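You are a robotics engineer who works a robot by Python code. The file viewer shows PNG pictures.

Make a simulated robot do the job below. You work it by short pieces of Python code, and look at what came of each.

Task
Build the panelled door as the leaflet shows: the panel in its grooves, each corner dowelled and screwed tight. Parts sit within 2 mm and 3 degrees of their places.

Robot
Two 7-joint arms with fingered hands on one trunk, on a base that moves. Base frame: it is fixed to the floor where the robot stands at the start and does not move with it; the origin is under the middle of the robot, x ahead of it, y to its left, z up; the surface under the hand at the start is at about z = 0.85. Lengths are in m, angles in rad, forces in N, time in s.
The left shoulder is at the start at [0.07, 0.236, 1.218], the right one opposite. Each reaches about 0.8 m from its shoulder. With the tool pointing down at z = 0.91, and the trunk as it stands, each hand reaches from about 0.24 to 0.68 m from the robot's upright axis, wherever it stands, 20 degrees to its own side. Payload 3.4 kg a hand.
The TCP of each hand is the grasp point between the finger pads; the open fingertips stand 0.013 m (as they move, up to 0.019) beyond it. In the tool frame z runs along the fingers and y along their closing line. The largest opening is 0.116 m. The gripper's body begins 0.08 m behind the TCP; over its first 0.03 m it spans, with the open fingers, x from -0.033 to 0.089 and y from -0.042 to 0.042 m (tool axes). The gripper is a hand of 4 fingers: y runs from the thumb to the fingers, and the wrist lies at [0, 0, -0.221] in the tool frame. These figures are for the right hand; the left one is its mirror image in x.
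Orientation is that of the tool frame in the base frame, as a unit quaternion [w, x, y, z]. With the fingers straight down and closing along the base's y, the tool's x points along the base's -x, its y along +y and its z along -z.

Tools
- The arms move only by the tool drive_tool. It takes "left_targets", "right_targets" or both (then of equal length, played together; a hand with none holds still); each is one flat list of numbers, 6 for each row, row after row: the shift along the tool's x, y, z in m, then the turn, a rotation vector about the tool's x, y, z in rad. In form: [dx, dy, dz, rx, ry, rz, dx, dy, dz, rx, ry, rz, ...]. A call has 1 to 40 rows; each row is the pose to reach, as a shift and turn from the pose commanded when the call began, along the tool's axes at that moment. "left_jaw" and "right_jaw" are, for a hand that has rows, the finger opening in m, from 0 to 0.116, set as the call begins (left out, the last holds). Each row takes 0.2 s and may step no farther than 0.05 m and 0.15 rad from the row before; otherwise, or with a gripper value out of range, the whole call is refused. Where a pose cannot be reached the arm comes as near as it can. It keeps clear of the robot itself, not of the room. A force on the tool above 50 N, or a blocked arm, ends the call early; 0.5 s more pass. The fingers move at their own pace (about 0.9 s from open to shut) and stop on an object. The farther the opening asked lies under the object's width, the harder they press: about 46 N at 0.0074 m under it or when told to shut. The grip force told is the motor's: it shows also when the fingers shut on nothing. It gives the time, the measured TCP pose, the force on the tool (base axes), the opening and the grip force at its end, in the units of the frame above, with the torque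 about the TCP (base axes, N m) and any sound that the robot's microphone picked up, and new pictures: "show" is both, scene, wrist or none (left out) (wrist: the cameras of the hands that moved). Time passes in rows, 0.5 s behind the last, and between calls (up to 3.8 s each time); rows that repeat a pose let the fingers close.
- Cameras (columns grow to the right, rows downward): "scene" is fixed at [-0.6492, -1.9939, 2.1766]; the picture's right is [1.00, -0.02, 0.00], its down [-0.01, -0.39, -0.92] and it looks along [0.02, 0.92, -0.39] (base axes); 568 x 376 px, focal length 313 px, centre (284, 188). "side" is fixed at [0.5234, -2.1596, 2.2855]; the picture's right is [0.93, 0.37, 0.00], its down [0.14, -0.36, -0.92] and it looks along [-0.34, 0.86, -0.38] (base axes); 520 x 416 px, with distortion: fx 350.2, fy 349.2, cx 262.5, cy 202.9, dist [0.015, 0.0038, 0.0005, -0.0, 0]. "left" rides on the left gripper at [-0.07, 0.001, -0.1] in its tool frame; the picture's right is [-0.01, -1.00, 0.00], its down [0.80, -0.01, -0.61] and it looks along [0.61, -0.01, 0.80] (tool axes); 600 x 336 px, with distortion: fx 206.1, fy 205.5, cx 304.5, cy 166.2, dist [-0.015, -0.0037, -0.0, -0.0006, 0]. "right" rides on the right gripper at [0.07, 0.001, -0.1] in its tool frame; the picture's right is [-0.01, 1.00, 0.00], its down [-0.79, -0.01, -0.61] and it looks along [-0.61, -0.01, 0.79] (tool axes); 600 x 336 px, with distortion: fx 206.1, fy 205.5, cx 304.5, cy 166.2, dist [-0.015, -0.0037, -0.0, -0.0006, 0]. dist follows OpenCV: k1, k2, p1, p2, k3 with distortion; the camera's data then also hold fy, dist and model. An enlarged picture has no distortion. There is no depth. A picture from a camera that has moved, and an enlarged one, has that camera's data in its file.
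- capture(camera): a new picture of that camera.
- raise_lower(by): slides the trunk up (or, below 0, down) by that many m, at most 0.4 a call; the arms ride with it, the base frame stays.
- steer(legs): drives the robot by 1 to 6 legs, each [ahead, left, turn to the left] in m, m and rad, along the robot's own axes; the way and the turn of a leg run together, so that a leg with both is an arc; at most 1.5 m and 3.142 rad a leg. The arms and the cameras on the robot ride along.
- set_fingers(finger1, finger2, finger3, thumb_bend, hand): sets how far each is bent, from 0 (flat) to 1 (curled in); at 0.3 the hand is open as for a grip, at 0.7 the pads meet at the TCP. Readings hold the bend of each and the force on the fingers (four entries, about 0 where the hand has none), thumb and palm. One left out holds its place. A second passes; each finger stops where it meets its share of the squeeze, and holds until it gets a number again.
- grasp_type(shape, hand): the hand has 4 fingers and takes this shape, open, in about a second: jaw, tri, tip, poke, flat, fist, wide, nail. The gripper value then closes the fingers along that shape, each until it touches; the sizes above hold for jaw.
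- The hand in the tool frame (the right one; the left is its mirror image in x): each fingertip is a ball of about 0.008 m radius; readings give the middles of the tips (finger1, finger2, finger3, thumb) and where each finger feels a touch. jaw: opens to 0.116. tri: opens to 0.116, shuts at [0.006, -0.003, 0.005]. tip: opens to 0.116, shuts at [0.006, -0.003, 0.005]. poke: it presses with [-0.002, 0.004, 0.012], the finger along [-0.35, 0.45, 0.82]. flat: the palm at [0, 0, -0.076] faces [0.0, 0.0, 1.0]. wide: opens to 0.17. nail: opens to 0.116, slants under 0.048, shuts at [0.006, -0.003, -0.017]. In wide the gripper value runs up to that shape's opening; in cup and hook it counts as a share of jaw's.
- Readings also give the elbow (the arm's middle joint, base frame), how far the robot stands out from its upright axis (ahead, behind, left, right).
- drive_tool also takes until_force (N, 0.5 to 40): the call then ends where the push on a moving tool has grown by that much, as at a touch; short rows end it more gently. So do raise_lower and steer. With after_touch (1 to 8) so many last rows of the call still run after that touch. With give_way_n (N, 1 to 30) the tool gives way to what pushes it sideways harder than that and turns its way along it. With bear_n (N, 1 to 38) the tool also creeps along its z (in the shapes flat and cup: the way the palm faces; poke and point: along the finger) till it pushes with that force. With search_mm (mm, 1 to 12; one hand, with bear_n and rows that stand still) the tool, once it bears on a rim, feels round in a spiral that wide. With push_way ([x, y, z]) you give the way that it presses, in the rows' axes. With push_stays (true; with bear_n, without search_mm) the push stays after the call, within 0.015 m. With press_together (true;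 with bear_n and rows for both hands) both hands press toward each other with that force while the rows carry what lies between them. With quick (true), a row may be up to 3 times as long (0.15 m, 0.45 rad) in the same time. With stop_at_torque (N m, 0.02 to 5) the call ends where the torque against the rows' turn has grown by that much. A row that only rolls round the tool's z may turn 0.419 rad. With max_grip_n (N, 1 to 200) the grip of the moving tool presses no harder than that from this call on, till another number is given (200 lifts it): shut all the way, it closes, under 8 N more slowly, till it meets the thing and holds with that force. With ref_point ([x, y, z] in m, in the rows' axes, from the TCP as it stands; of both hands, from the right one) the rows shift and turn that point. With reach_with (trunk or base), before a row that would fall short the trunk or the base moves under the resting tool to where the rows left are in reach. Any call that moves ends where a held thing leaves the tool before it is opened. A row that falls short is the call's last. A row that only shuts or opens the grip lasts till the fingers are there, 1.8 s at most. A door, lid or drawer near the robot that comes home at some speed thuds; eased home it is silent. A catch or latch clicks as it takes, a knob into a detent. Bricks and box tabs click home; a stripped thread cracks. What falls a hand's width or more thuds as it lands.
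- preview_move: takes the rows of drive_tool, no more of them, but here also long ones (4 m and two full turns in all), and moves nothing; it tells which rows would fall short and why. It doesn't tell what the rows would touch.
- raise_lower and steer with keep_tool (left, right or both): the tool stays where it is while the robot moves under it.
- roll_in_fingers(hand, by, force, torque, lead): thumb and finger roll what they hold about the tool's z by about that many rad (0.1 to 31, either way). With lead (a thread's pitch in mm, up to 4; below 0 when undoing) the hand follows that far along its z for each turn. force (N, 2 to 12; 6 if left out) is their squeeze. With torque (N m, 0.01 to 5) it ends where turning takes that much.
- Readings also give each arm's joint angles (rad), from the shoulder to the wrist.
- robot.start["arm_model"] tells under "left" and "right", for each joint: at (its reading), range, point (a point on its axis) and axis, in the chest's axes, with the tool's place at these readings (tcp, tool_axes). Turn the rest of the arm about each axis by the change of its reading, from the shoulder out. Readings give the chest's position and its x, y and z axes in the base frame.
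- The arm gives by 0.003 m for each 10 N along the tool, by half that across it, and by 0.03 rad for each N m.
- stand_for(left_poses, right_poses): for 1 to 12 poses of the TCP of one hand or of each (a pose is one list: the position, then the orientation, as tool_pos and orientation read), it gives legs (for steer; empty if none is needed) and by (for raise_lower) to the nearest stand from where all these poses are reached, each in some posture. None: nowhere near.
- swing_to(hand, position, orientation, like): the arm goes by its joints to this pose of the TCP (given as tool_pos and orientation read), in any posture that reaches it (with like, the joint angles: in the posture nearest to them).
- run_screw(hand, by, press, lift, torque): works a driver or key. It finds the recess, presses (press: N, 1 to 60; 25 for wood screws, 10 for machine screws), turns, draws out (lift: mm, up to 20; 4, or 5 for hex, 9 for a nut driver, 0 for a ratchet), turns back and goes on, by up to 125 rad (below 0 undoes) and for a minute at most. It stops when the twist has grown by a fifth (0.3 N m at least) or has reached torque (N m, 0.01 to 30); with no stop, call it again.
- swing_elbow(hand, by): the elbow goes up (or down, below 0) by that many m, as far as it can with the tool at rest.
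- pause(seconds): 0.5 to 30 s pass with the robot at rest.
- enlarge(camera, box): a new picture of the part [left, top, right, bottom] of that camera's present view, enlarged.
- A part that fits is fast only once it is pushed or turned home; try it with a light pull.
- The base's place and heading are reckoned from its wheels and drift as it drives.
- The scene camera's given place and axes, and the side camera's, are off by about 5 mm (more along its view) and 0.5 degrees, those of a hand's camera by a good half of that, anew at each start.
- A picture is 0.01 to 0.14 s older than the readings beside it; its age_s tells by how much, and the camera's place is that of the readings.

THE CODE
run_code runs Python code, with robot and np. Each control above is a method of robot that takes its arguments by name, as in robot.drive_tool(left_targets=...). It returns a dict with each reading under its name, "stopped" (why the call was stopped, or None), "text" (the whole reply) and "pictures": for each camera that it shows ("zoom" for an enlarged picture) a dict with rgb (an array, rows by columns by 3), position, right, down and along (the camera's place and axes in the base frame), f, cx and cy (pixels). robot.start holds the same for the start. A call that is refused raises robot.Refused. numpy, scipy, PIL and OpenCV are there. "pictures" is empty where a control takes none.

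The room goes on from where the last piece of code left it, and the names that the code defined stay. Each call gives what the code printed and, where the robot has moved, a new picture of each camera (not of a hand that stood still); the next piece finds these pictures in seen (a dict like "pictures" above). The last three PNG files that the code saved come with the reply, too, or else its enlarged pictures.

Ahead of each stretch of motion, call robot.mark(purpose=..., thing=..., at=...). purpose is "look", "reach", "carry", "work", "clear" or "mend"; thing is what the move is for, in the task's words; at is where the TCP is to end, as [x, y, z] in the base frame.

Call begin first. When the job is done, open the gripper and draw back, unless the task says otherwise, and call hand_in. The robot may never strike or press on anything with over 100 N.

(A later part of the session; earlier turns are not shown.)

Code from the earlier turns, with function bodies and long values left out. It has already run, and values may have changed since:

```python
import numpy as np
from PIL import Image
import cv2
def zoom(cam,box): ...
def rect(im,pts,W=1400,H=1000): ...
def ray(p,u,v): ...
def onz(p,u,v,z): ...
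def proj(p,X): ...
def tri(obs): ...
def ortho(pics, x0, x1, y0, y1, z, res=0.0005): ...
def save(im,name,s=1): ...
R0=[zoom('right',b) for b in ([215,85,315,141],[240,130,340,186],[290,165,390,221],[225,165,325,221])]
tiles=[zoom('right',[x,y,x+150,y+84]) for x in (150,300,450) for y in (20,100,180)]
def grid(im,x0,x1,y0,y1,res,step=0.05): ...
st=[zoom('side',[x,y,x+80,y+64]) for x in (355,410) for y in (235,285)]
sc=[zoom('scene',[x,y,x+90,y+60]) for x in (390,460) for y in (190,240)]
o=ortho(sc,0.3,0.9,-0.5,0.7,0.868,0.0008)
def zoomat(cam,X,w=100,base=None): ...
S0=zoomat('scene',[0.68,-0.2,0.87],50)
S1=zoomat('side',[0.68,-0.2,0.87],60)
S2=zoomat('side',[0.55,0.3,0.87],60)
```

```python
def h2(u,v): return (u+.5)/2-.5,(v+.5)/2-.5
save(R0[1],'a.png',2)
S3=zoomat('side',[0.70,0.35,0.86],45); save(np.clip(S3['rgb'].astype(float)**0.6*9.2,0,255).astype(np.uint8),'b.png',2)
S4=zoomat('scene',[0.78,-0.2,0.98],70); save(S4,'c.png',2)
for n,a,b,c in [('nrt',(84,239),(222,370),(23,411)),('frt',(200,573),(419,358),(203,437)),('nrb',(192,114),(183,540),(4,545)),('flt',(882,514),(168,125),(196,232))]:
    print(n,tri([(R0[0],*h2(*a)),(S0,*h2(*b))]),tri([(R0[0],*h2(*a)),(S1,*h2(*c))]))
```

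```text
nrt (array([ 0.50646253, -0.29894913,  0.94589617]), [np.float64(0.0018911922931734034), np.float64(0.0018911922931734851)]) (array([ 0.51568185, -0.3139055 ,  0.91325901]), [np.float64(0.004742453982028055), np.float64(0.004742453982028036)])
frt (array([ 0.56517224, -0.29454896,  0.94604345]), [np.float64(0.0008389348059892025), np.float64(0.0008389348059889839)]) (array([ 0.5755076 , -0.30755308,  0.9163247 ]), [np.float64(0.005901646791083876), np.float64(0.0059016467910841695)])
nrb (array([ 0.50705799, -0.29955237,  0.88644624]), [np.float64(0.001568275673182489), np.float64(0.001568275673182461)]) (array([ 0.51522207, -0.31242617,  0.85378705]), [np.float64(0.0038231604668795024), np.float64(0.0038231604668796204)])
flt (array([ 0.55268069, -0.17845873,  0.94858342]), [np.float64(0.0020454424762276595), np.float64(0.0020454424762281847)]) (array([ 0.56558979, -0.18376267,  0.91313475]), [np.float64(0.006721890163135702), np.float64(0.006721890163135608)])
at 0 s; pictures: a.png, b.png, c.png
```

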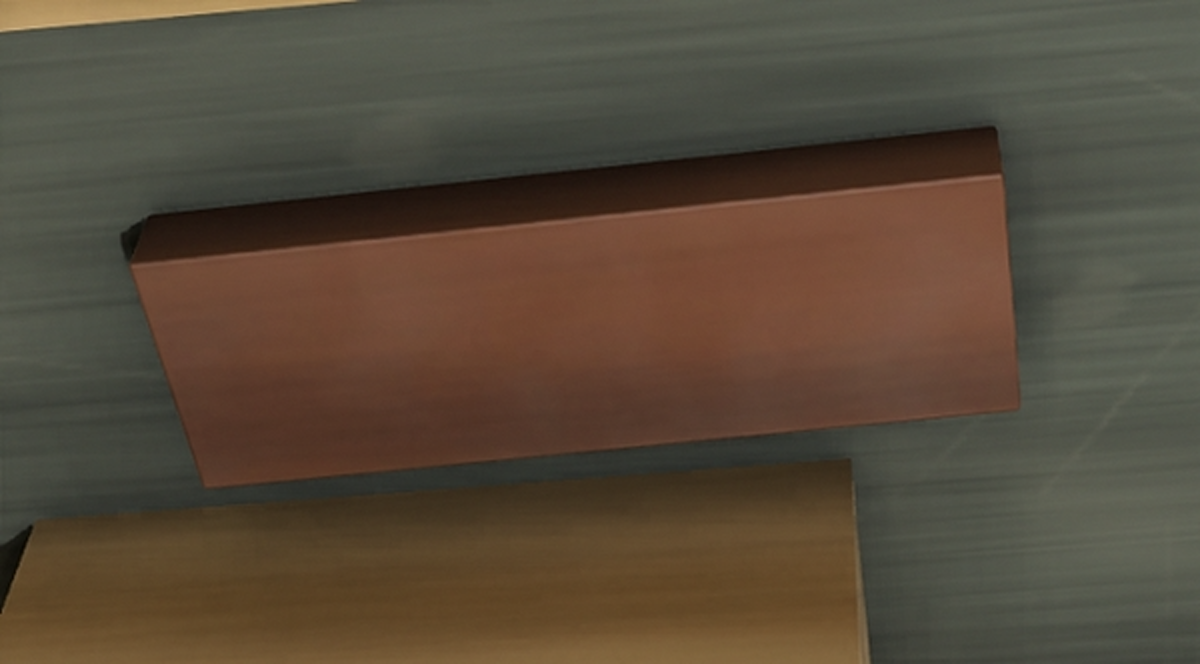

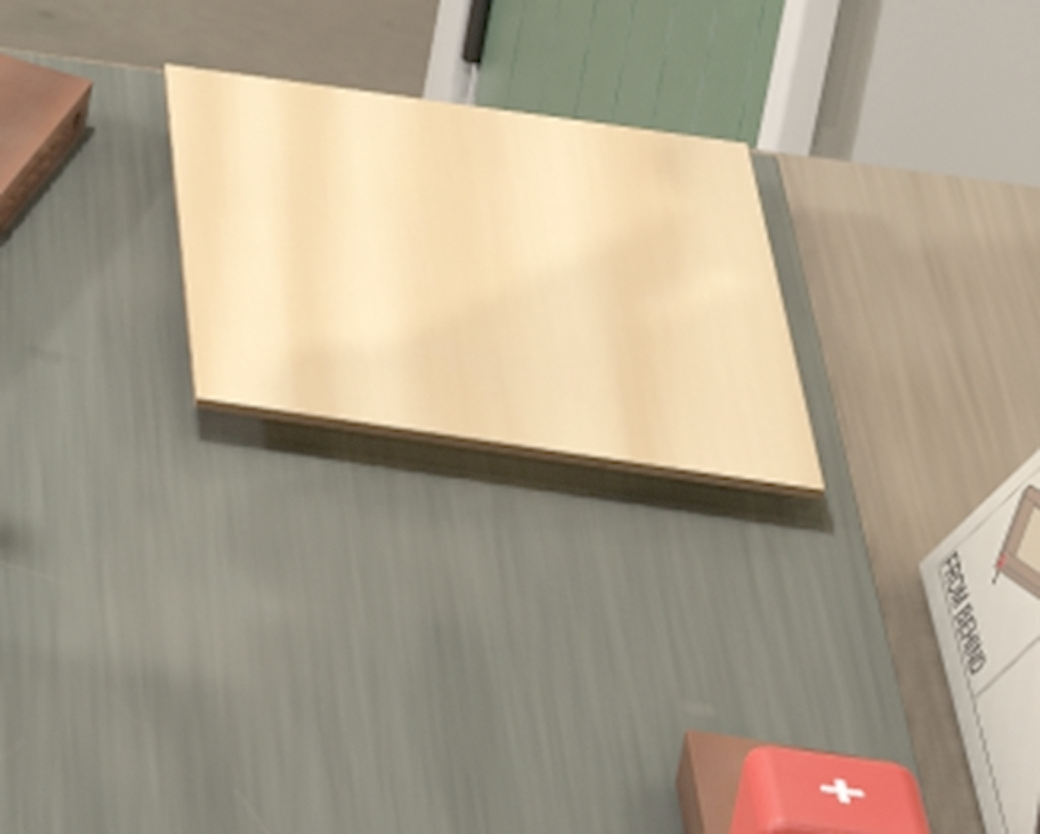

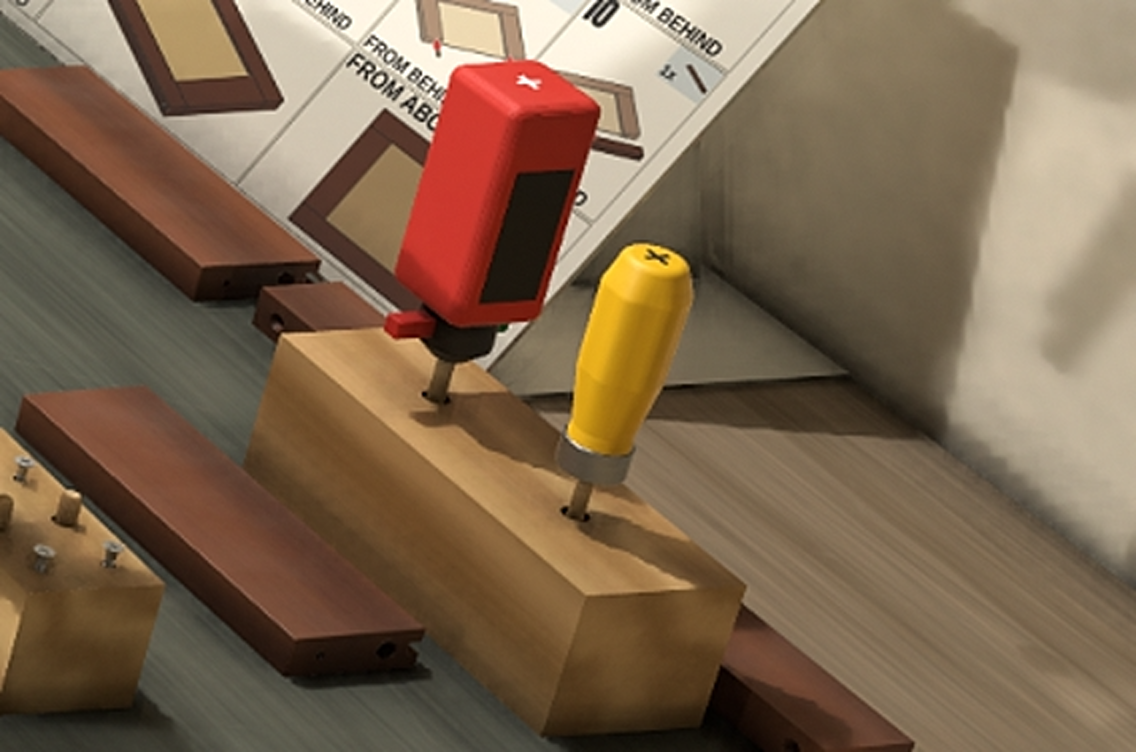

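```python
L0=zoom('left',[230,0,380,84]); save(L0,'a.png',2)
R1=zoom('right',[460,35,560,91]); save(R1,'b.png',2)
L1=zoom('left',[40,0,240,112]); save(L1,'c.png',2)
```

```text
at 0 s; pictures: a.png, b.png, c.png
```

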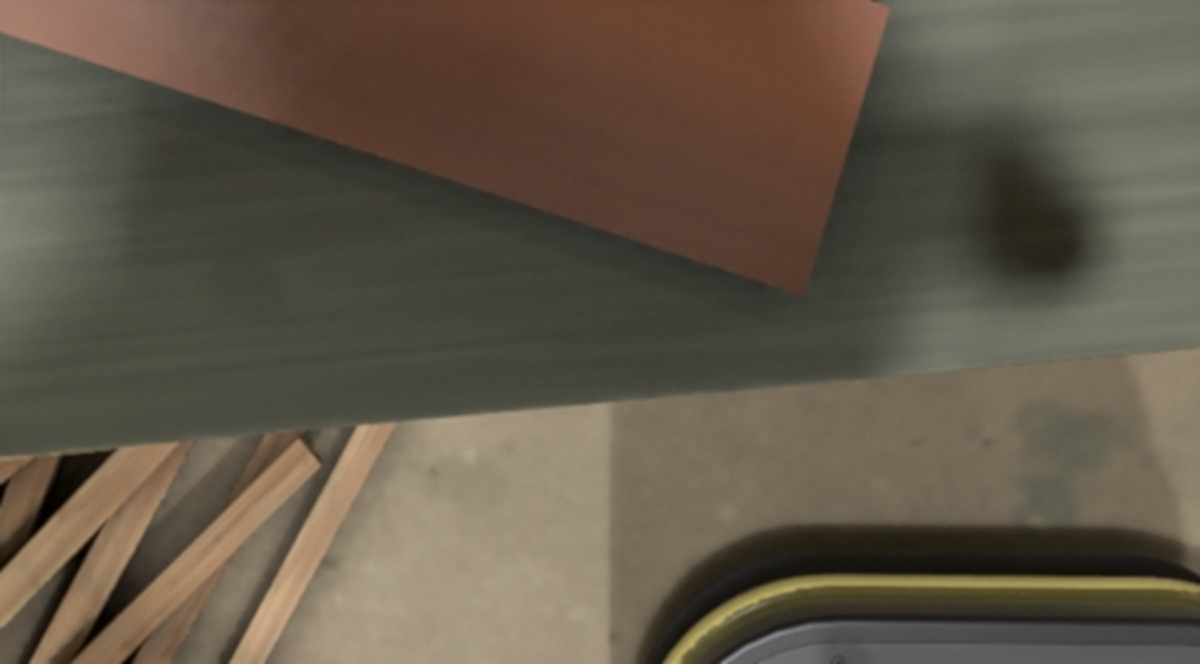

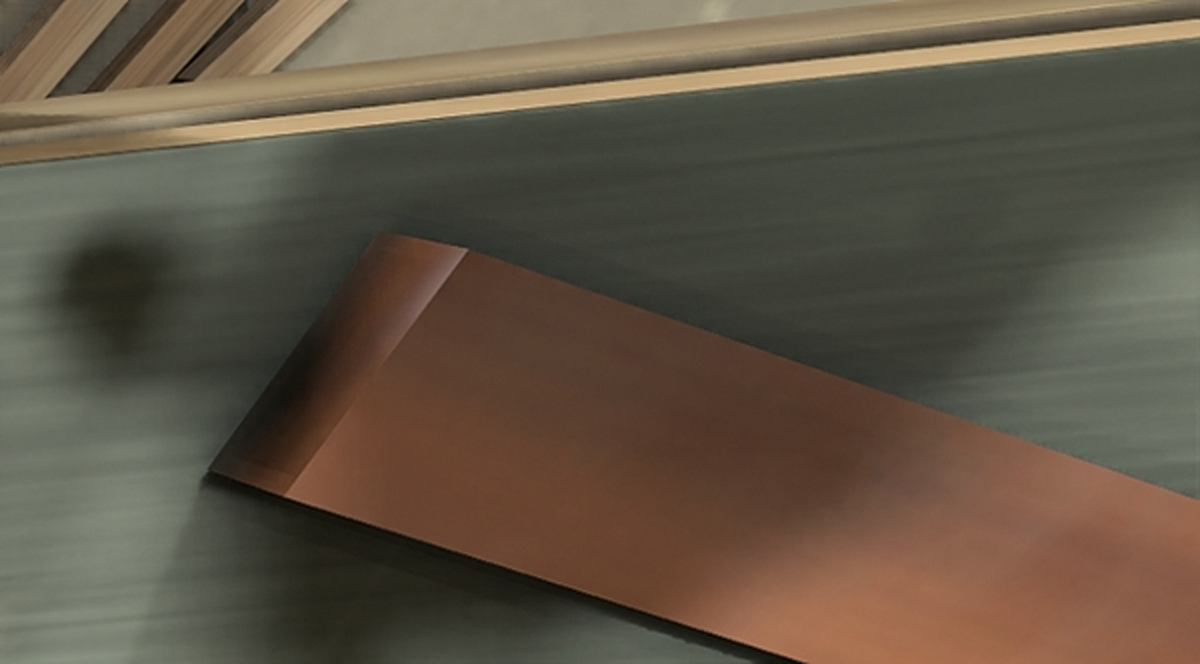

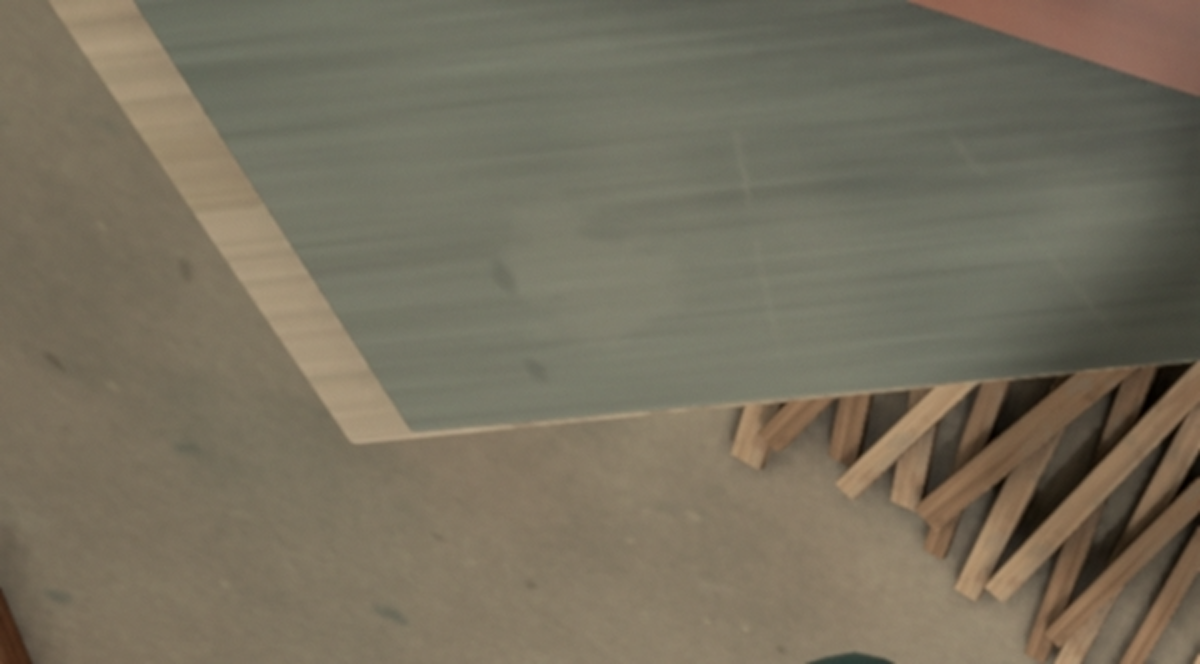

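```python
np.set_printoptions(precision=4,suppress=True,linewidth=160)
A,e=tri([(L0,*h2(806,294)),(R1,*h2(468,249))]);print(A,e)
B,e=tri([(L0,*h2(889,6)),(R1,*h2(284,497))]);print(B,e,np.linalg.norm(A-B))
def below(p,u,v,X):
    o,d=ray(p,u,v); t=((X[:2]-o[:2])@d[:2])/(d[:2]@d[:2]); return o+t*d
print(below(R1,*h2(380,232),A),below(R1,*h2(208,470),B))
zt=(A[2]+B[2])/2
P=[onz(R0[1],*h2(*q),zt) for q in [(131,264),(1002,174),(1020,409),(205,488)]]
print(np.array(P),[np.linalg.norm(P[i]-P[i-1]) for i in range(4)])
print(below(R0[1],*h2(150,215),P[0]),below(R0[1],*h2(996,126),P[1]))
```

```text
[0.4351 0.2125 0.8917] [np.float64(0.0004448711121203118), np.float64(0.00044487111212023216)]
[0.474  0.2028 0.8914] [np.float64(0.00036429201976513083), np.float64(0.0003642920197650392)] 0.04014556338537363
[0.4348 0.2126 0.8721] [0.4737 0.2029 0.8714]
[[ 0.6472 -0.2813  0.8916]
 [ 0.6273 -0.103   0.8916]
 [ 0.6863 -0.0963  0.8916]
 [ 0.7064 -0.275   0.8916]] [np.float64(0.059506310043562306), np.float64(0.17940383809146837), np.float64(0.05936549178631464), np.float64(0.17981482378913785)]
[ 0.6473 -0.2812  0.8727] [ 0.6273 -0.1028  0.8727]
at 0 s; pictures: none, as the robot has not moved
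```

```python
import time
from scipy.spatial.transform import Rotation as Ro, Slerp
from scipy.optimize import least_squares
AM=robot.start['arm_model']
def fk(h,q,full=False):
    m=AM[h]; R=np.eye(3); t=np.zeros(3); pts=[]
    for i in range(7):
        p=np.array(m['point'][i]); a=np.array(m['axis'][i]); a=a/np.linalg.norm(a)
        pts.append(R@p+t)
        Ri=Ro.from_rotvec(a*(q[i]-m['at'][i])).as_matrix()
        t=R@(p-Ri@p)+t; R=R@Ri
    P=R@np.array(m['tcp'])+t; T=R@np.array(m['tool_axes']).T
    return (P,T,pts) if full else (P,T)
def qR(q): return Ro.from_quat([q[1],q[2],q[3],q[0]]).as_matrix()
def Rq(R): x=Ro.from_matrix(R).as_quat(); return [float(x[3]),float(x[0]),float(x[1]),float(x[2])]
st0=robot.start
for h in ('left','right'):
    P,T=fk(h,st0[h+'_joint angles']); C=np.array(st0['chest axes']).T
    print(C@P+st0['chest position'],st0[h+'_tool_pos'])
# other parts
R2=zoom('right',[480,110,600,200]); save(R2,'a.png',2)
R3=zoom('right',[220,190,330,275]); save(R3,'b.png',2)
S5=zoomat('side',[0.77,-0.2,1.0],70); save(S5,'c.png',2)
```

```text
[0.3925 0.2479 1.1194] [0.3945, 0.2471, 1.1175]
[ 0.439  -0.1488  1.2115] [0.442, -0.149, 1.209]
at 0 s; pictures: a.png, b.png, c.png
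```

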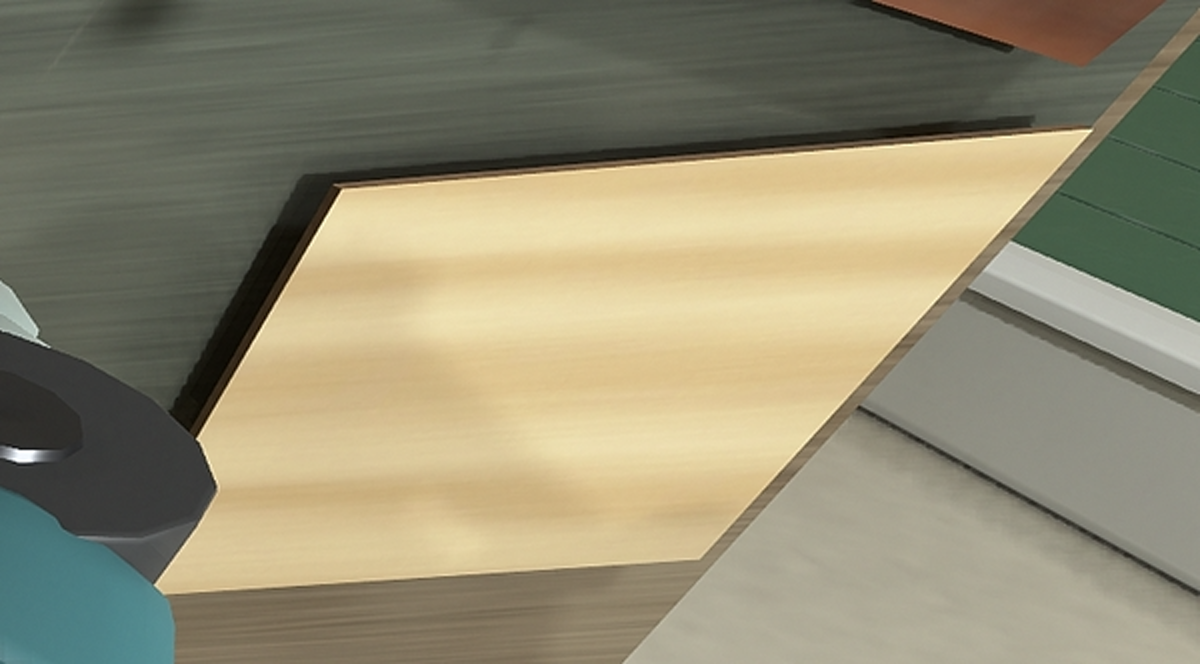

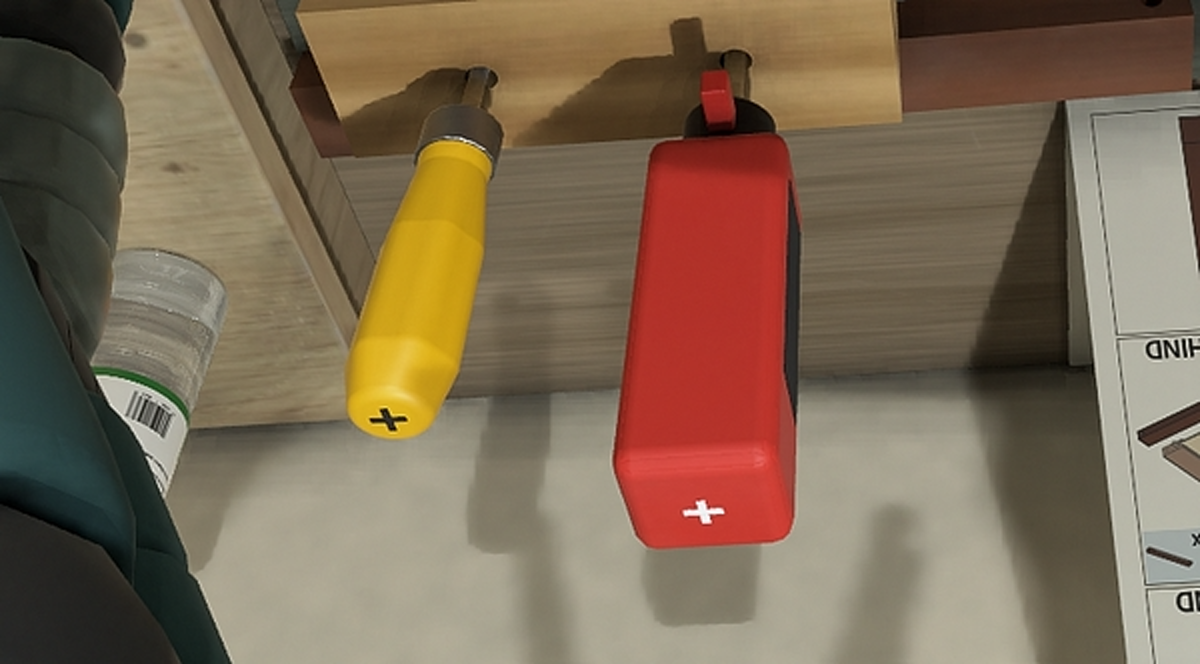

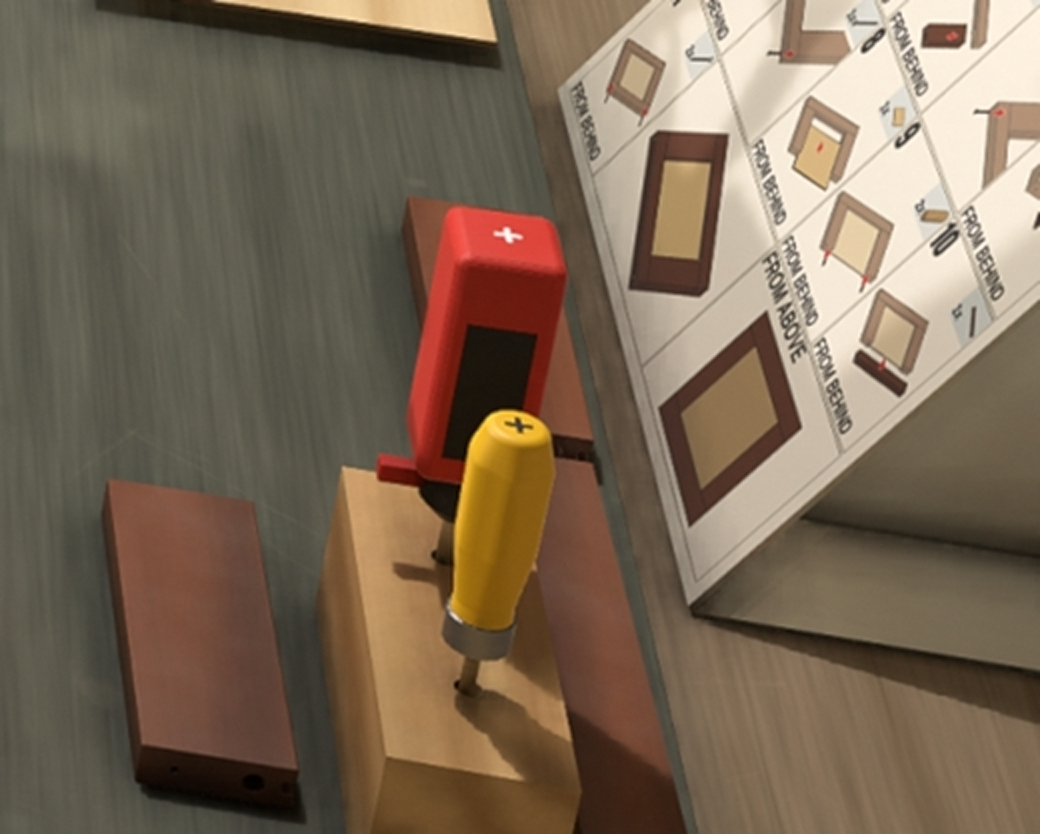

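```python
def adj(p,x):
    R=Ro.from_rotvec(x[:3]).as_matrix(); q=dict(p)
    for k in('right','down','along'): q[k]=R@p[k]
    q['position']=p['position']+x[3:6]; return q
def fitcam(obs):
    f=lambda x:np.concatenate([ (proj(adj(p,x),X)-np.array(h2(*uv)))/1.0 for p,uv,X in obs]+[x[:3]/0.009,x[3:]/0.005])
    r=least_squares(f,np.zeros(6)); print(r.x,r.fun[:-6].round(1)); return r.x
CAL={}
CAL['side']=fitcam([(S1,(413,557),P[0]) for P in [[onz(R0[1],*h2(131,264),zt)]]]+[(S1,uv,onz(R0[1],*h2(*q),zt)) for uv,q in [((377,247),(1002,174)),((545,273),(1020,409)),((597,584),(205,488))]]+[(S2,(215,482),A),(S2,(307,508),B)])
CAL['scene']=fitcam([(S0,uv,onz(R0[1],*h2(*q),zt)) for uv,q in [((601,435),(131,264)),((222,93),(1002,174)),((389,80),(1020,409)),((783,420),(205,488))]])
sd=lambda p:adj(p,CAL['side']); scn=lambda p:adj(p,CAL['scene'])
print('stileA far end',onz(sd(S2),*h2(480,168),zt),onz(sd(S2),*h2(565,193),zt),onz(R2,*h2(1084,67),zt))
for n,a,b in [('pan nr',(341,187),(196,399)),('pan nl',(1092,128),(165,64)),('pan fl',(703,558),(748,143))]:
    print(n,tri([(R2,*h2(*a)),(sd(S3),*h2(*b))]))
print('drv top',tri([(R3,*h2(703,512)),(sd(S5),*h2(508,236)),(scn(S4),*h2(529,81))]))
print('drv hole',tri([(R3,*h2(737,61)),(sd(S5),*h2(445,557)),(scn(S4),*h2(435,398))]))
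print('yel top',tri([(R3,*h2(389,419)),(sd(S5),*h2(518,425)),(scn(S4),*h2(657,257))]))
print('yel hole',tri([(R3,*h2(482,77)),(sd(S5),*h2(467,686)),(scn(S4),*h2(576,514))]))
for n,a,b,c in [('nrt',(84,239),(222,370),(23,411)),('frt',(200,573),(419,358),(203,437)),('nrb',(192,114),(183,540),(4,545)),('flt',(882,514),(168,125),(196,232))]:
    print(n,tri([(R0[0],*h2(*a)),(scn(S0),*h2(*b)),(sd(S1),*h2(*c))]))
for n,a,b,c in [('d far-left',(774,478),(166,116),(156,219)),('d far-right',(412,512),(290,232),(161,318)),('s far-right',(244,512),(347,305),(161,384)),('s near-left',(557,308),(128,192),(68,265))]:
    print(n,tri([(R0[0],*h2(*a)),(scn(S0),*h2(*b)),(sd(S1),*h2(*c))]))
```

```text
[ 0.0082  0.0014 -0.0036 -0.001   0.0029  0.001 ] [ 0.3 -0.7 -1.  -0.6 -0.1 -0.7  0.2  1.2  0.3 -0.7  0.4  1.5]
[-0.0064 -0.002  -0.0019 -0.0012 -0.0014  0.0005] [-0.6 -0.1 -1.3  0.2  1.  -0.1  0.8 -0.1]
stileA far end [0.5216 0.541  0.8916] [0.5601 0.5307 0.8916] [0.5612 0.533  0.8916]
pan nr (array([0.6038, 0.3326, 0.886 ]), [np.float64(0.000499452730230832), np.float64(0.00049945273023072)])
pan nl (array([0.5834, 0.559 , 0.8883]), [np.float64(0.0005831320829150613), np.float64(0.0005831320829147694)])
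pan fl (array([0.7731, 0.5784, 0.8871]), [np.float64(0.0010078572289183992), np.float64(0.0010078572289187937)])
drv top (array([ 0.7531, -0.1826,  1.0981]), [np.float64(0.0003230455135424094), np.float64(0.000663904665667973), np.float64(0.00036248737477851707)])
drv hole (array([ 0.7541, -0.1811,  0.9417]), [np.float64(0.00039481196744107675), np.float64(0.0002532418284054607), np.float64(0.0004188904208786377)])
yel top (array([ 0.7595, -0.2693,  1.068 ]), [np.float64(0.00024224210867430232), np.float64(0.0002341003885011421), np.float64(0.00020764122997312008)])
yel hole (array([ 0.7611, -0.2663,  0.9422]), [np.float64(0.00022178095182839015), np.float64(0.0005847781989448232), np.float64(0.0006573441585407775)])
nrt (array([ 0.5139, -0.305 ,  0.9323]), [np.float64(0.0005748738728823649), np.float64(0.0011996253468900572), np.float64(0.0012584000563938805)])
frt (array([ 0.5733, -0.2999,  0.9335]), [np.float64(0.00046564615107024286), np.float64(0.00013241114594533427), np.float64(0.0005733024198325233)])
nrb (array([ 0.5141, -0.3049,  0.8734]), [np.float64(0.0012566170107803768), np.float64(0.00023789654090052234), np.float64(0.0011536579528851636)])
flt (array([ 0.5629, -0.18  ,  0.9328]), [np.float64(0.00048273061834213656), np.float64(0.0009231627638009559), np.float64(0.0009243366447903259)])
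d far-left (array([ 0.5494, -0.1966,  0.9468]), [np.float64(0.00023475479594208426), np.float64(0.00035431176734127066), np.float64(0.00022647532881330128)])
d far-right (array([ 0.555 , -0.2569,  0.9474]), [np.float64(0.00047739022479037285), np.float64(0.00027259096725008327), np.float64(0.00039443987061159297)])
s far-right (array([ 0.5575, -0.2865,  0.942 ]), [np.float64(0.0005627457465476628), np.float64(0.0003572530709795183), np.float64(0.0005357302733427307)])
s near-left (array([ 0.5221, -0.2292,  0.9421]), [np.float64(0.00036915068807646907), np.float64(0.00038379694245241174), np.float64(0.0003254922139439303)])
at 0 s; pictures: none, as the robot has not moved
```

```python
za=zoom('right',[325,222,425,278]); save(za['rgb'][::-1,::-1],'a.png',2)
zb=zoom('right',[315,255,415,311]); save(zb['rgb'][::-1,::-1],'b.png',2)
zc=zoomat('scene',[0.3945,0.2471,1.2],50); save(zc,'c.png',2)
print('board corner',onz(L1,*h2(411,431),0.8715),onz(L1,*h2(136,0),0.8715),'bench',onz(L1,*h2(353,443),0.8515))
print('edge',onz(L0,*h2(0,455),0.8715),onz(L0,*h2(1200,349),0.8715),onz(R1,*h2(0,166),0.8715),onz(R1,*h2(1200,40),0.8715))
print('base front',onz(L0,*h2(950,575),0.2),onz(L0,*h2(950,575),0.1))
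print('slats',onz(L0,*h2(230,660),0.02),onz(L1,*h2(740,460),0.02),onz(L1,*h2(1040,655),0.02))
```

```text
board corner [0.387  0.5707 0.8715] [0.4808 0.5787 0.8715] bench [0.379  0.6092 0.8515]
edge [0.4057 0.3648 0.8715] [0.4257 0.1353 0.8715] [0.4243 0.142  0.8715] [0.4078 0.3347 0.8715]
base front [0.2336 0.035  0.2   ] [0.2109 0.014  0.1   ]
slats [0.1301 0.513  0.02  ] [0.1733 1.0494 0.02  ] [-0.03    0.7993  0.02  ]
at 0 s; pictures: a.png, b.png, c.png
```

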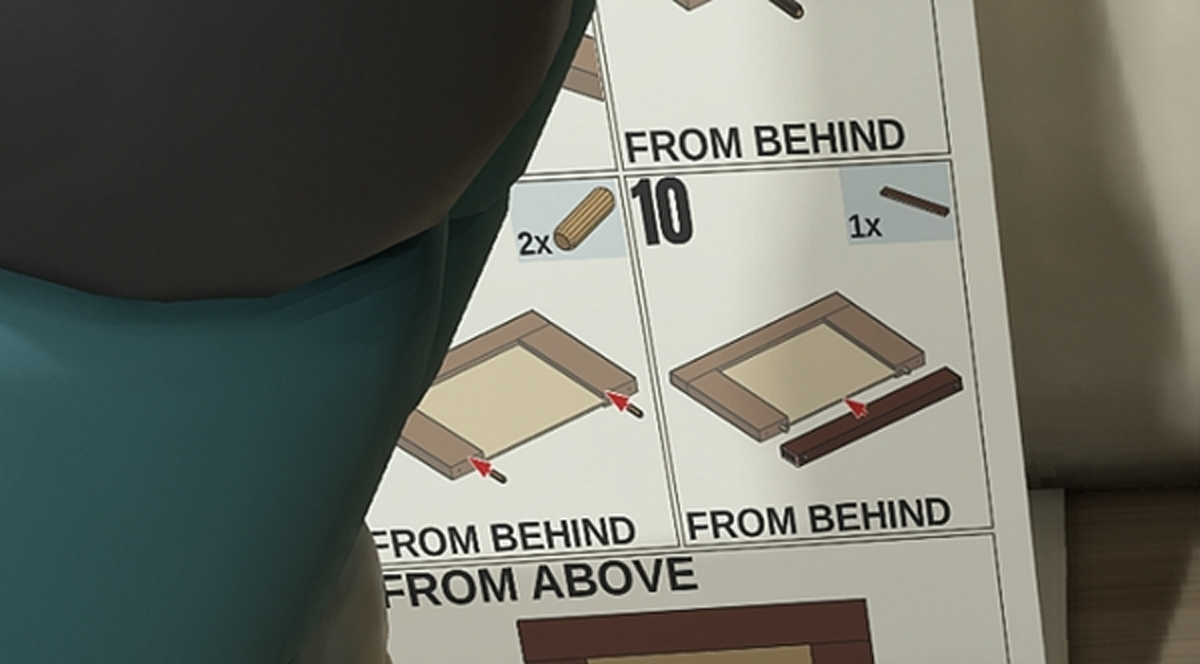

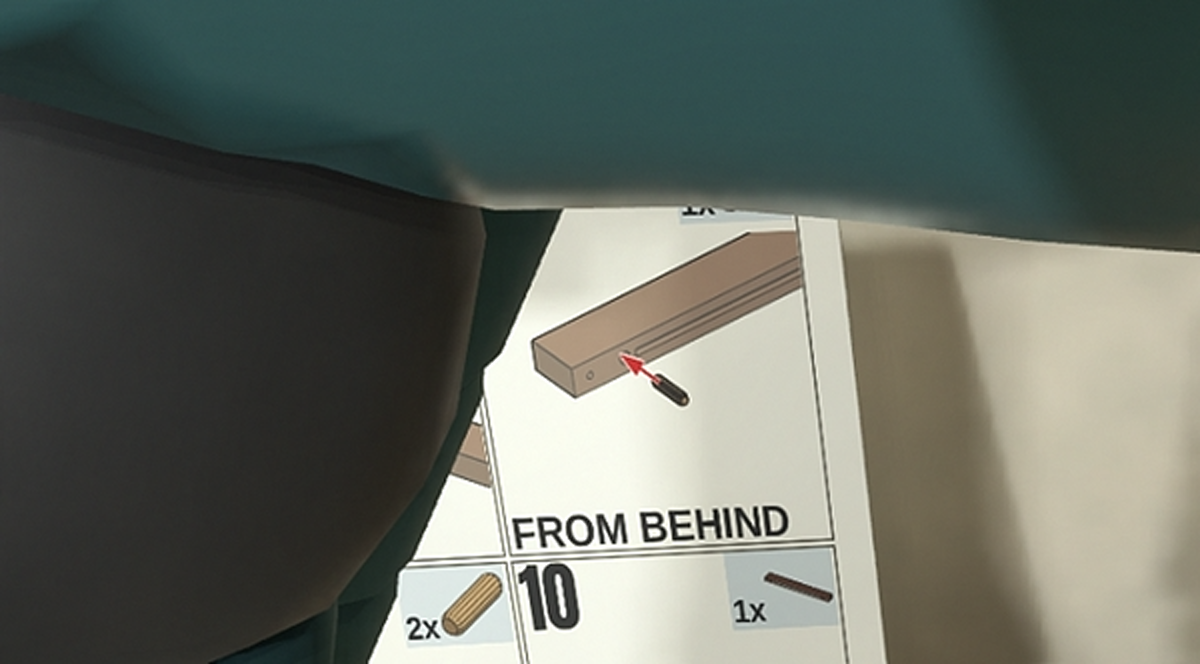

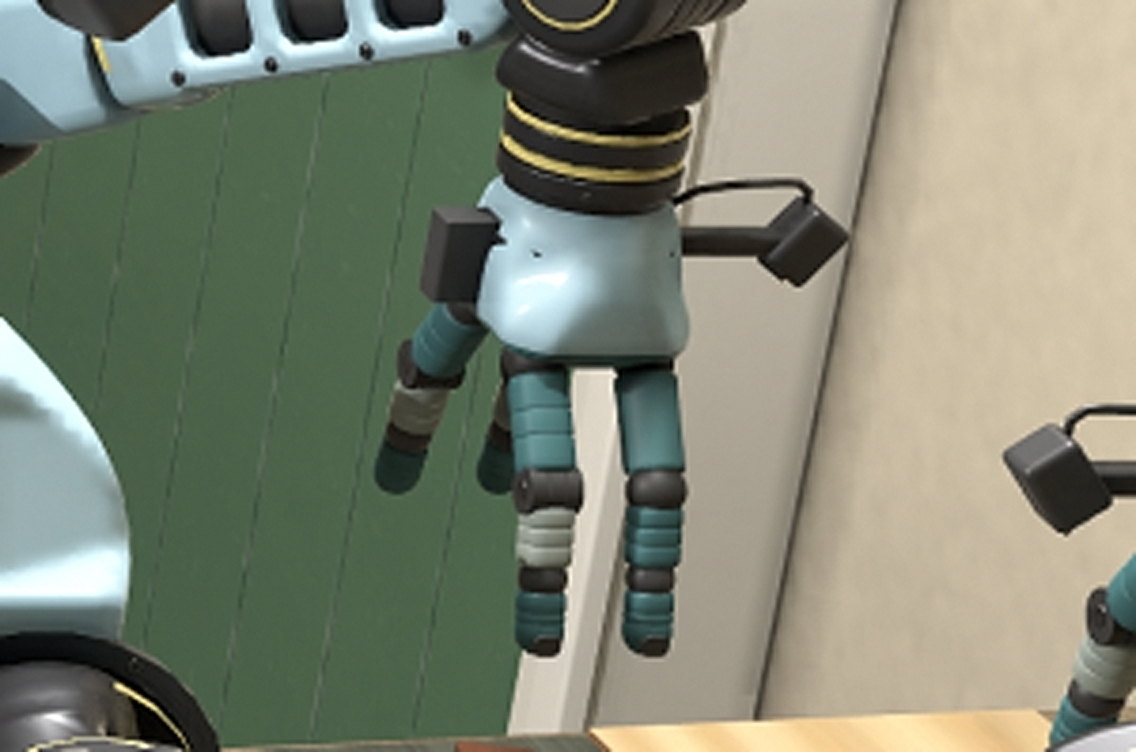

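```python
lib=r'''
import numpy as np, cv2
from PIL import Image
from scipy.spatial.transform import Rotation as Ro, Slerp
from scipy.optimize import least_squares
def Rz(a): return Ro.from_rotvec([0,0,a]).as_matrix()
def Ry(a): return Ro.from_rotvec([0,a,0]).as_matrix()
def Rx(a): return Ro.from_rotvec([a,0,0]).as_matrix()
def rv(R): return Ro.from_matrix(R).as_rotvec()
def vr(v): return Ro.from_rotvec(v).as_matrix()
D=np.pi/180
def frame(z,x):
    z=np.array(z,float);z/=np.linalg.norm(z);x=np.array(x,float);x=x-z*(x@z);x/=np.linalg.norm(x)
    return np.stack([x,np.cross(z,x),z],1)
'''
exec(lib)
BF={'o':np.array([0.4377,0,0.8715]),'a':5.07*D}
def W(u,v,z): return BF['o']+Rz(BF['a'])@np.array([u,v,z],float)
def Bc(P): return (np.asarray(P,float)-BF['o'])@Rz(BF['a'])
def WR(R): return Rz(BF['a'])@R
def BR(R): return Rz(-BF['a'])@R
def ik(h,P,R,stand,q0s=None,n=6,seed=0):
    # stand=(x,y,heading,chest z); returns best-margin solution
    C=Rz(stand[2]); Pc=C.T@(P-np.array([stand[0],stand[1],stand[3]])-C@np.array([0.0037,0.0014,0])); Rc=C.T@R
    rg=np.array(AM[h]['range']); mid=rg.mean(1); half=(rg[:,1]-rg[:,0])/2
    rs=np.random.RandomState(seed); out=[]
    if q0s is None: q0s=[np.array([0.6,0.6,-0.9,1.5,a,b,c]) for a,b,c in [(1.7,-1,2),(1.7,-1,-1),(0,0.5,0),(-1.5,1,0),(-1.5,1,2),(-1.5,1,-2)]][:n]
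    def f(q):
        p,T=fk(h,q); return np.concatenate([(p-Pc)*300,rv(T@Rc.T)*60,((q-mid)/half)**5*0.5])
    for q0 in q0s:
        r=least_squares(f,np.clip(q0,rg[:,0]+1e-3,rg[:,1]-1e-3),bounds=(rg[:,0],rg[:,1]),max_nfev=60)
        e=np.linalg.norm(r.fun[:6]); m=np.minimum(r.x-rg[:,0],rg[:,1]-r.x).min()
        out.append((e<0.3,round(m,2),r.x.round(2),e))
    out.sort(key=lambda t:(-t[0],-t[1] if t[0] else t[3])); return out
for n,P in [('stileA',[0.4977,0.3718,0.89]),('railA c',[0.6668,-0.1889,0.89]),('drv',[0.7535,-0.182,1.098]),('dowel FL',[0.5494,-0.1966,0.9468]),('dowel FR',[0.555,-0.2569,0.947]),('pan nr',[0.6038,0.3326,0.886]),('pan fl',[0.7731,0.5784,0.887]),('board L',[0.387,0.5707,0.8715])]: print(n,Bc(P))
for q in [(822,262),(805,433),(1198,237),(733,319),(730,433)]: print(q,Bc(onz(R0[2],*h2(*q),zt)))
for q in [(134,316),(1037,253),(1059,483),(225,535)]: print('holder',Bc(onz(R0[3],*h2(*q),0.9417)))
for q in [(125,431),(174,538)]: print('stileB r',Bc(onz(R0[3],*h2(*q),zt)))
for q in [(84,239),(829,168),(882,514),(200,573)]: print('block',Bc(onz(R0[0],*h2(*q),0.9318)))
for q in [(365,341),(742,303),(774,478),(412,512)]: print('dowel',Bc(onz(R0[0],*h2(*q),0.9468)))
for q in [(188,343),(557,308),(597,481),(244,512)]: print('screw',Bc(onz(R0[0],*h2(*q),0.9418)))
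for q in [(131,264),(1002,174),(1020,409),(205,488)]: print('railA',Bc(onz(R0[1],*h2(*q),zt)))
```

```text
stileA [0.0926 0.365  0.0185]
railA c [ 0.2115 -0.2084  0.0185]
drv [ 0.2985 -0.2092  0.2265]
dowel FL [ 0.0939 -0.2057  0.0753]
dowel FR [ 0.0941 -0.2663  0.0755]
pan nr [0.1948 0.3166 0.0145]
pan fl [0.3852 0.5465 0.0155]
board L [-0.0001  0.5729  0.    ]
(822, 262) [ 0.3272 -0.0283  0.0201]
(805, 433) [ 0.3857 -0.0289  0.0201]
(1198, 237) [0.3277 0.0586 0.0201]
(733, 319) [ 0.344  -0.0484  0.0201]
(730, 433) [ 0.3839 -0.0475  0.0201]
holder [ 0.2641 -0.3466  0.0702]
holder [ 0.2647 -0.156   0.0702]
holder [ 0.3349 -0.1563  0.0702]
holder [ 0.3338 -0.3467  0.0702]
stileB r [ 0.3493 -0.3887  0.0201]
stileB r [ 0.3897 -0.3882  0.0201]
block [ 0.0487 -0.3112  0.0603]
block [ 0.049  -0.1907  0.0603]
block [ 0.1092 -0.1909  0.0603]
block [ 0.1089 -0.3115  0.0603]
dowel [ 0.064  -0.2659  0.0753]
dowel [ 0.0636 -0.2055  0.0753]
dowel [ 0.0936 -0.2056  0.0753]
dowel [ 0.0939 -0.2663  0.0753]
screw [ 0.0635 -0.296   0.0703]
screw [ 0.0635 -0.2358  0.0703]
screw [ 0.0937 -0.2359  0.0703]
screw [ 0.0935 -0.2961  0.0703]
railA [ 0.1839 -0.2987  0.0201]
railA [ 0.1797 -0.1194  0.0201]
railA [ 0.2391 -0.1179  0.0201]
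railA [ 0.2434 -0.2976  0.0201]
at 0 s; pictures: none, as the robot has not moved
```

```python
def pitchR(g,cam=1,yaw=0):
    # tool z leaning forward (+u) by g from straight down; tool x = cam * (forward/up side)
    return Rz(yaw)@frame([np.sin(g),0,-np.cos(g)],cam*np.array([np.cos(g),0,np.sin(g)]))
def downR(xdir): return frame([0,0,-1],[np.cos(xdir),np.sin(xdir),0])
KP={'dowelpick':('right',(0.06,-0.206,0.088),pitchR(75*D)),
'dowelL':('right',(0.07,0.235,0.01),pitchR(-15*D)),
'dowelR':('right',(0.07,-0.015,0.01),pitchR(-15*D)),
'railB':('right',(0.357,0.04,0.012),downR(90*D)),
'railL':('right',(0.13,0.25,0.012),downR(0)),
'drv':('right',(0.2985,-0.209,0.16),downR(0)),
'drvup':('right',(0.2985,-0.209,0.24),downR(0)),
'screwup':('right',(0.0635,-0.236,0.29),downR(0)),
'railA':('right',(0.212,-0.16,0.012),downR(-90*D)),
'stileB':('right',(0.365,-0.10,0.012),downR(90*D)),
'stileA':('left',(0.0926,0.365,0.012),downR(70*D)),
'place':('left',(0.02,0.11,0.012),downR(90*D)),
'holdL':('left',(0.01,0.235,0.02),pitchR(30*D,-1)),
'holdR':('left',(0.01,-0.015,0.02),pitchR(30*D,-1))}
def test(stand,keys=None,K=None):
    K=K or KP; print('stand',stand)
    for k in keys or K:
        h,p,R=K[k]; o=ik(h,W(*p),WR(R),stand)[0]; print('  ',k,o[0],o[1],o[2],round(o[3],1))
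t=time.time()
test((0.16,0.10,5*D,1.25)); test((0.14,0.05,30*D,1.25)); print(time.time()-t)
```

```text
stand (0.16, 0.1, 0.08726646259971647, 1.25)
Traceback (most recent call last):
  File "code15", line 24, in <module>
    test((0.16,0.10,5*D,1.25)); test((0.14,0.05,30*D,1.25)); print(time.time()-t)
    ~~~~^^^^^^^^^^^^^^^^^^^^^^
  File "code15", line 22, in test
    h,p,R=K[k]; o=ik(h,W(*p),WR(R),stand)[0]; print('  ',k,o[0],o[1],o[2],round(o[3],1))
                  ~~^^^^^^^^^^^^^^^^^^^^^
  File "code14", line 34, in ik
    out.sort(key=lambda t:(-t[0],-t[1] if t[0] else t[3])); return out
    ~~~~~~~~^^^^^^^^^^^^^^^^^^^^^^^^^^^^^^^^^^^^^^^^^^^^^^
  File "code14", line 34, in <lambda>
    out.sort(key=lambda t:(-t[0],-t[1] if t[0] else t[3])); return out
                           ^^^^^
TypeError: The numpy boolean negative, the `-` operator, is not supported, use the `~` operator or the logical_not function instead.
at 0 s; pictures: none, as the robot has not moved
```

```python
def rod(a,t):
    K=np.array([[0,-a[2],a[1]],[a[2],0,-a[0]],[-a[1],a[0],0]]); return np.eye(3)+np.sin(t)*K+(1-np.cos(t))*K@K
AMn={h:dict(p=np.array(AM[h]['point']),a=np.array(AM[h]['axis'])/np.linalg.norm(AM[h]['axis'],axis=1)[:,None],at=np.array(AM[h]['at']),tcp=np.array(AM[h]['tcp']),T=np.array(AM[h]['tool_axes']).T,rg=np.array(AM[h]['range'])) for h in AM}
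def fkj(h,q):
    m=AMn[h]; R=np.eye(3); t=np.zeros(3); ps=[];ax=[]
    for i in range(7):
        p=m['p'][i]; ps.append(R@p+t); ax.append(R@m['a'][i])
        Ri=rod(m['a'][i],q[i]-m['at'][i]); t=R@(p-Ri@p)+t; R=R@Ri
    P=R@m['tcp']+t; ps=np.array(ps); ax=np.array(ax)
    return P,R@m['T'],np.vstack([np.cross(ax,P-ps).T,ax.T]),ps
def ik(h,P,R,stand,q0s=None):
    C=Rz(stand[2]); Pc=C.T@(P-np.array([stand[0],stand[1],stand[3]]))-np.array([0.0037,0.0014,0]); Rc=C.T@R
    rg=AMn[h]['rg']; mid=rg.mean(1); half=(rg[:,1]-rg[:,0])/2; out=[]
    if q0s is None: q0s=[np.array([0.6,0.6,-0.9,1.5,a,b,c]) for a,b,c in [(1.7,-1,2),(1.7,-1,-1),(0,0.5,0),(-1.5,1,0),(-1.5,1,2),(-1.5,1,-2)]]
    w=np.array([300]*3+[60]*3)
    def f(q):
        p,T,J,_=fkj(h,q); return np.concatenate([(p-Pc)*300,rv(T@Rc.T)*60,((q-mid)/half)**5*0.5])
    def jac(q):
        p,T,J,_=fkj(h,q); return np.vstack([J*w[:,None],np.diag(2.5*((q-mid)/half)**4/half)])
    for q0 in q0s:
        r=least_squares(f,np.clip(q0,rg[:,0]+1e-3,rg[:,1]-1e-3),jac,bounds=(rg[:,0],rg[:,1]),max_nfev=60)
        e=float(np.linalg.norm(r.fun[:6])); m=float(np.minimum(r.x-rg[:,0],rg[:,1]-r.x).min())
        out.append((e<0.3,round(m,2),r.x.round(2),e))
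    out.sort(key=lambda t:(0 if t[0] else 1,-t[1] if t[0] else t[3])); return out
t=time.time()
test((0.16,0.10,5*D,1.25)); test((0.14,0.05,30*D,1.25)); print(time.time()-t)
```

```text
stand (0.16, 0.1, 0.08726646259971647, 1.25)
   dowelpick True 0.08 [-1.05 -0.17  0.45  2.43  1.59 -0.43  0.2 ] 0.0
   dowelL True 0.3 [ 1.24 -0.11 -1.71  1.27 -1.6   1.43 -0.19] 0.0
   dowelR True 0.56 [ 1.28  0.77 -1.75  1.95 -1.66  1.4  -0.38] 0.0
   railB False 0.17 [ 1.31 -0.15 -1.62  0.2  -1.62  1.29 -2.77] 2.6
   railL True 0.24 [ 1.25 -0.16 -1.69  1.2  -1.85  1.4  -0.17] 0.0
   drv True 0.51 [ 1.7   0.83 -1.77  1.22 -1.45  1.5  -1.19] 0.0
   drvup True 0.4 [ 1.92  0.79 -1.89  1.18 -1.32  1.61 -1.22] 0.0
   screwup True 0.33 [ 0.36  2.09 -0.12  2.18  2.13 -1.52  2.03] 0.0
   railA True 0.71 [ 1.25  0.98 -1.6   1.63 -1.77  1.29  0.69] 0.0
   stileB True 0.19 [ 1.25  0.08 -0.98  0.23  0.96 -1.38  0.11] 0.3
   stileA True 0.36 [ 1.06  1.17 -1.53  2.16  1.17 -1.33  0.68] 0.0
   place True 0.52 [ 1.28  0.27 -1.82  1.99  1.18 -1.4   1.8 ] 0.0
   holdL False 0.0 [ 1.54  0.4  -2.38  2.51 -2.68  1.53  0.81] 1.0
   holdR True 0.1 [-0.12 -0.3  -1.22  1.71 -0.7  -1.7   2.59] 0.0
stand (0.14, 0.05, 0.5235987755982988, 1.25)
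   dowelpick True 0.08 [-0.03  1.65 -1.8   2.44  1.88  1.84  0.93] 0.0
   dowelL True 0.68 [ 1.28  0.35 -1.7   1.54 -1.57  1.33  0.04] 0.0
   dowelR True 0.31 [ 1.01  1.26 -1.53  2.2  -1.74  1.33 -0.21] 0.0
   railB True 0.67 [ 1.25  0.69 -1.49  1.05  1.42 -1.34  0.81] 0.0
   railL True 0.68 [ 1.34  0.29 -1.74  1.48 -1.77  1.33  0.1 ] 0.0
   drv True 0.45 [-0.3   2.12 -0.16  1.62 -1.01  1.11 -1.18] 0.0
   drvup True 0.21 [ 1.95  1.49 -1.73  1.58  1.6  -1.79  2.1 ] 0.0
   screwup True 0.12 [ 1.34  2.39 -0.91  2.39  2.06 -1.77  2.11] 0.0
   railA True 0.57 [ 0.22  1.57 -0.69  1.94  1.39 -1.14 -2.3 ] 0.0
   stileB True 0.71 [ 1.19  1.01 -1.46  1.15  1.47 -1.3   0.58] 0.0
   stileA True 0.66 [ 1.29  0.52 -1.66  1.58  1.32 -1.35  0.31] 0.0
   place True 0.36 [ 1.23 -0.04 -1.76  1.66  1.22 -1.43  1.32] 0.0
   holdL True 0.24 [ 0.05  0.38 -0.95  2.28 -0.03 -1.55  2.17] 0.0
   holdR True 0.09 [ 0.03 -0.32 -1.39  1.63 -0.45 -1.62  2.44] 0.0
7.223673105239868
at 0 s; pictures: none, as the robot has not moved
```

```python
KP['dowelpick']=('right',(0.06,-0.206,0.088),pitchR(75*D,1,0))
KP['dowelpick20']=('right',(0.06,-0.206,0.088),pitchR(75*D,1,20*D))
KP['dowelL']=('right',(0.07,0.235,0.01),pitchR(-12*D))
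qB=[np.array([1.0,0.8,-1.5,1.6,-1.6,1.3,0]),np.array([0.2,0.8,-0.8,2.0,-1.0,-0.5,0])]
qA=[np.array([1.0,0.8,-1.3,1.9,1.2,-1.4,1.2]),np.array([0.2,0.4,-0.9,2.0,0,-1.4,2.2])]
def marg(k,stand,K=None):
    h,p,R=(K or KP)[k]; o=ik(h,W(*p),WR(R),stand,qB if h=='right' else qA)[0]; return o[1] if o[0] else -round(o[3],1)
keys=['dowelpick','dowelpick20','dowelL','dowelR','railB','railL','railA','drv','drvup','screwup','stileB','holdL','holdR','place']
print(keys)
for st in [(0.10,0.10,25*D),(0.12,0.06,20*D),(0.14,0.14,15*D),(0.08,0.05,32*D)]:
    for zc in (1.2,1.28,1.38):
        print(np.round([st[0],st[1],st[2]/D,zc],2),[marg(k,st+(zc,)) for k in keys])
```

```text
['dowelpick', 'dowelpick20', 'dowelL', 'dowelR', 'railB', 'railL', 'railA', 'drv', 'drvup', 'screwup', 'stileB', 'holdL', 'holdR', 'place']
[ 0.1  0.1 25.   1.2] [-0.7, 0.19, 0.64, 0.38, 0.47, 0.65, 0.68, 0.44, 0.38, 0.26, 0.52, 0.24, -5.0, 0.24]
[ 0.1   0.1  25.    1.28] [0.25, 0.42, 0.69, 0.52, 0.39, 0.72, 0.86, 0.52, 0.44, 0.3, 0.44, 0.43, -2.6, 0.24]
[ 0.1   0.1  25.    1.38] [0.51, 0.62, 0.66, 0.81, -7.3, 0.6, 1.06, 0.72, 0.56, 0.24, -7.0, 0.62, -4.2, 0.17]
[ 0.12  0.06 20.    1.2 ] [-6.3, 0.04, 0.54, 0.44, 0.44, 0.48, 0.65, 0.39, 0.3, 0.32, 0.44, 0.08, 0.05, 0.49]
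[ 0.12  0.06 20.    1.28] [0.17, 0.3, 0.5, 0.58, -2.0, 0.43, 0.8, 0.53, 0.39, 0.22, 0.42, 0.26, 0.12, 0.49]
[ 0.12  0.06 20.    1.38] [0.57, 0.68, 0.37, 0.81, -10.1, 0.27, 1.0, 0.7, 0.56, 0.14, -7.2, 0.57, 0.12, 0.46]
[ 0.14  0.14 15.    1.2 ] [0.02, 0.23, 0.64, 0.34, 0.45, 0.65, 0.66, 0.39, 0.31, 0.3, 0.47, 0.11, -4.9, 0.33]
[ 0.14  0.14 15.    1.28] [0.28, 0.46, 0.67, 0.49, 0.58, 0.61, 0.82, 0.53, 0.39, 0.32, 0.56, 0.28, -2.0, 0.34]
[ 0.14  0.14 15.    1.38] [0.62, 0.74, 0.58, 0.77, -5.5, 0.51, 1.02, 0.71, 0.56, 0.25, -5.9, 0.59, -3.2, 0.32]
[ 0.08  0.05 32.    1.2 ] [-4.0, 0.11, 0.64, 0.41, 0.55, 0.64, 0.71, 0.5, 0.42, 0.23, 0.49, 0.33, -1.8, 0.22]
[ 0.08  0.05 32.    1.28] [0.2, 0.35, 0.7, 0.55, -0.7, 0.72, 0.87, 0.51, 0.5, 0.26, 0.43, 0.54, 0.0, 0.2]
[ 0.08  0.05 32.    1.38] [0.44, 0.55, 0.65, 0.83, -8.8, 0.58, 1.09, 0.73, 0.56, 0.19, -7.1, 0.59, -1.7, 0.11]
at 0 s; pictures: none, as the robot has not moved
```

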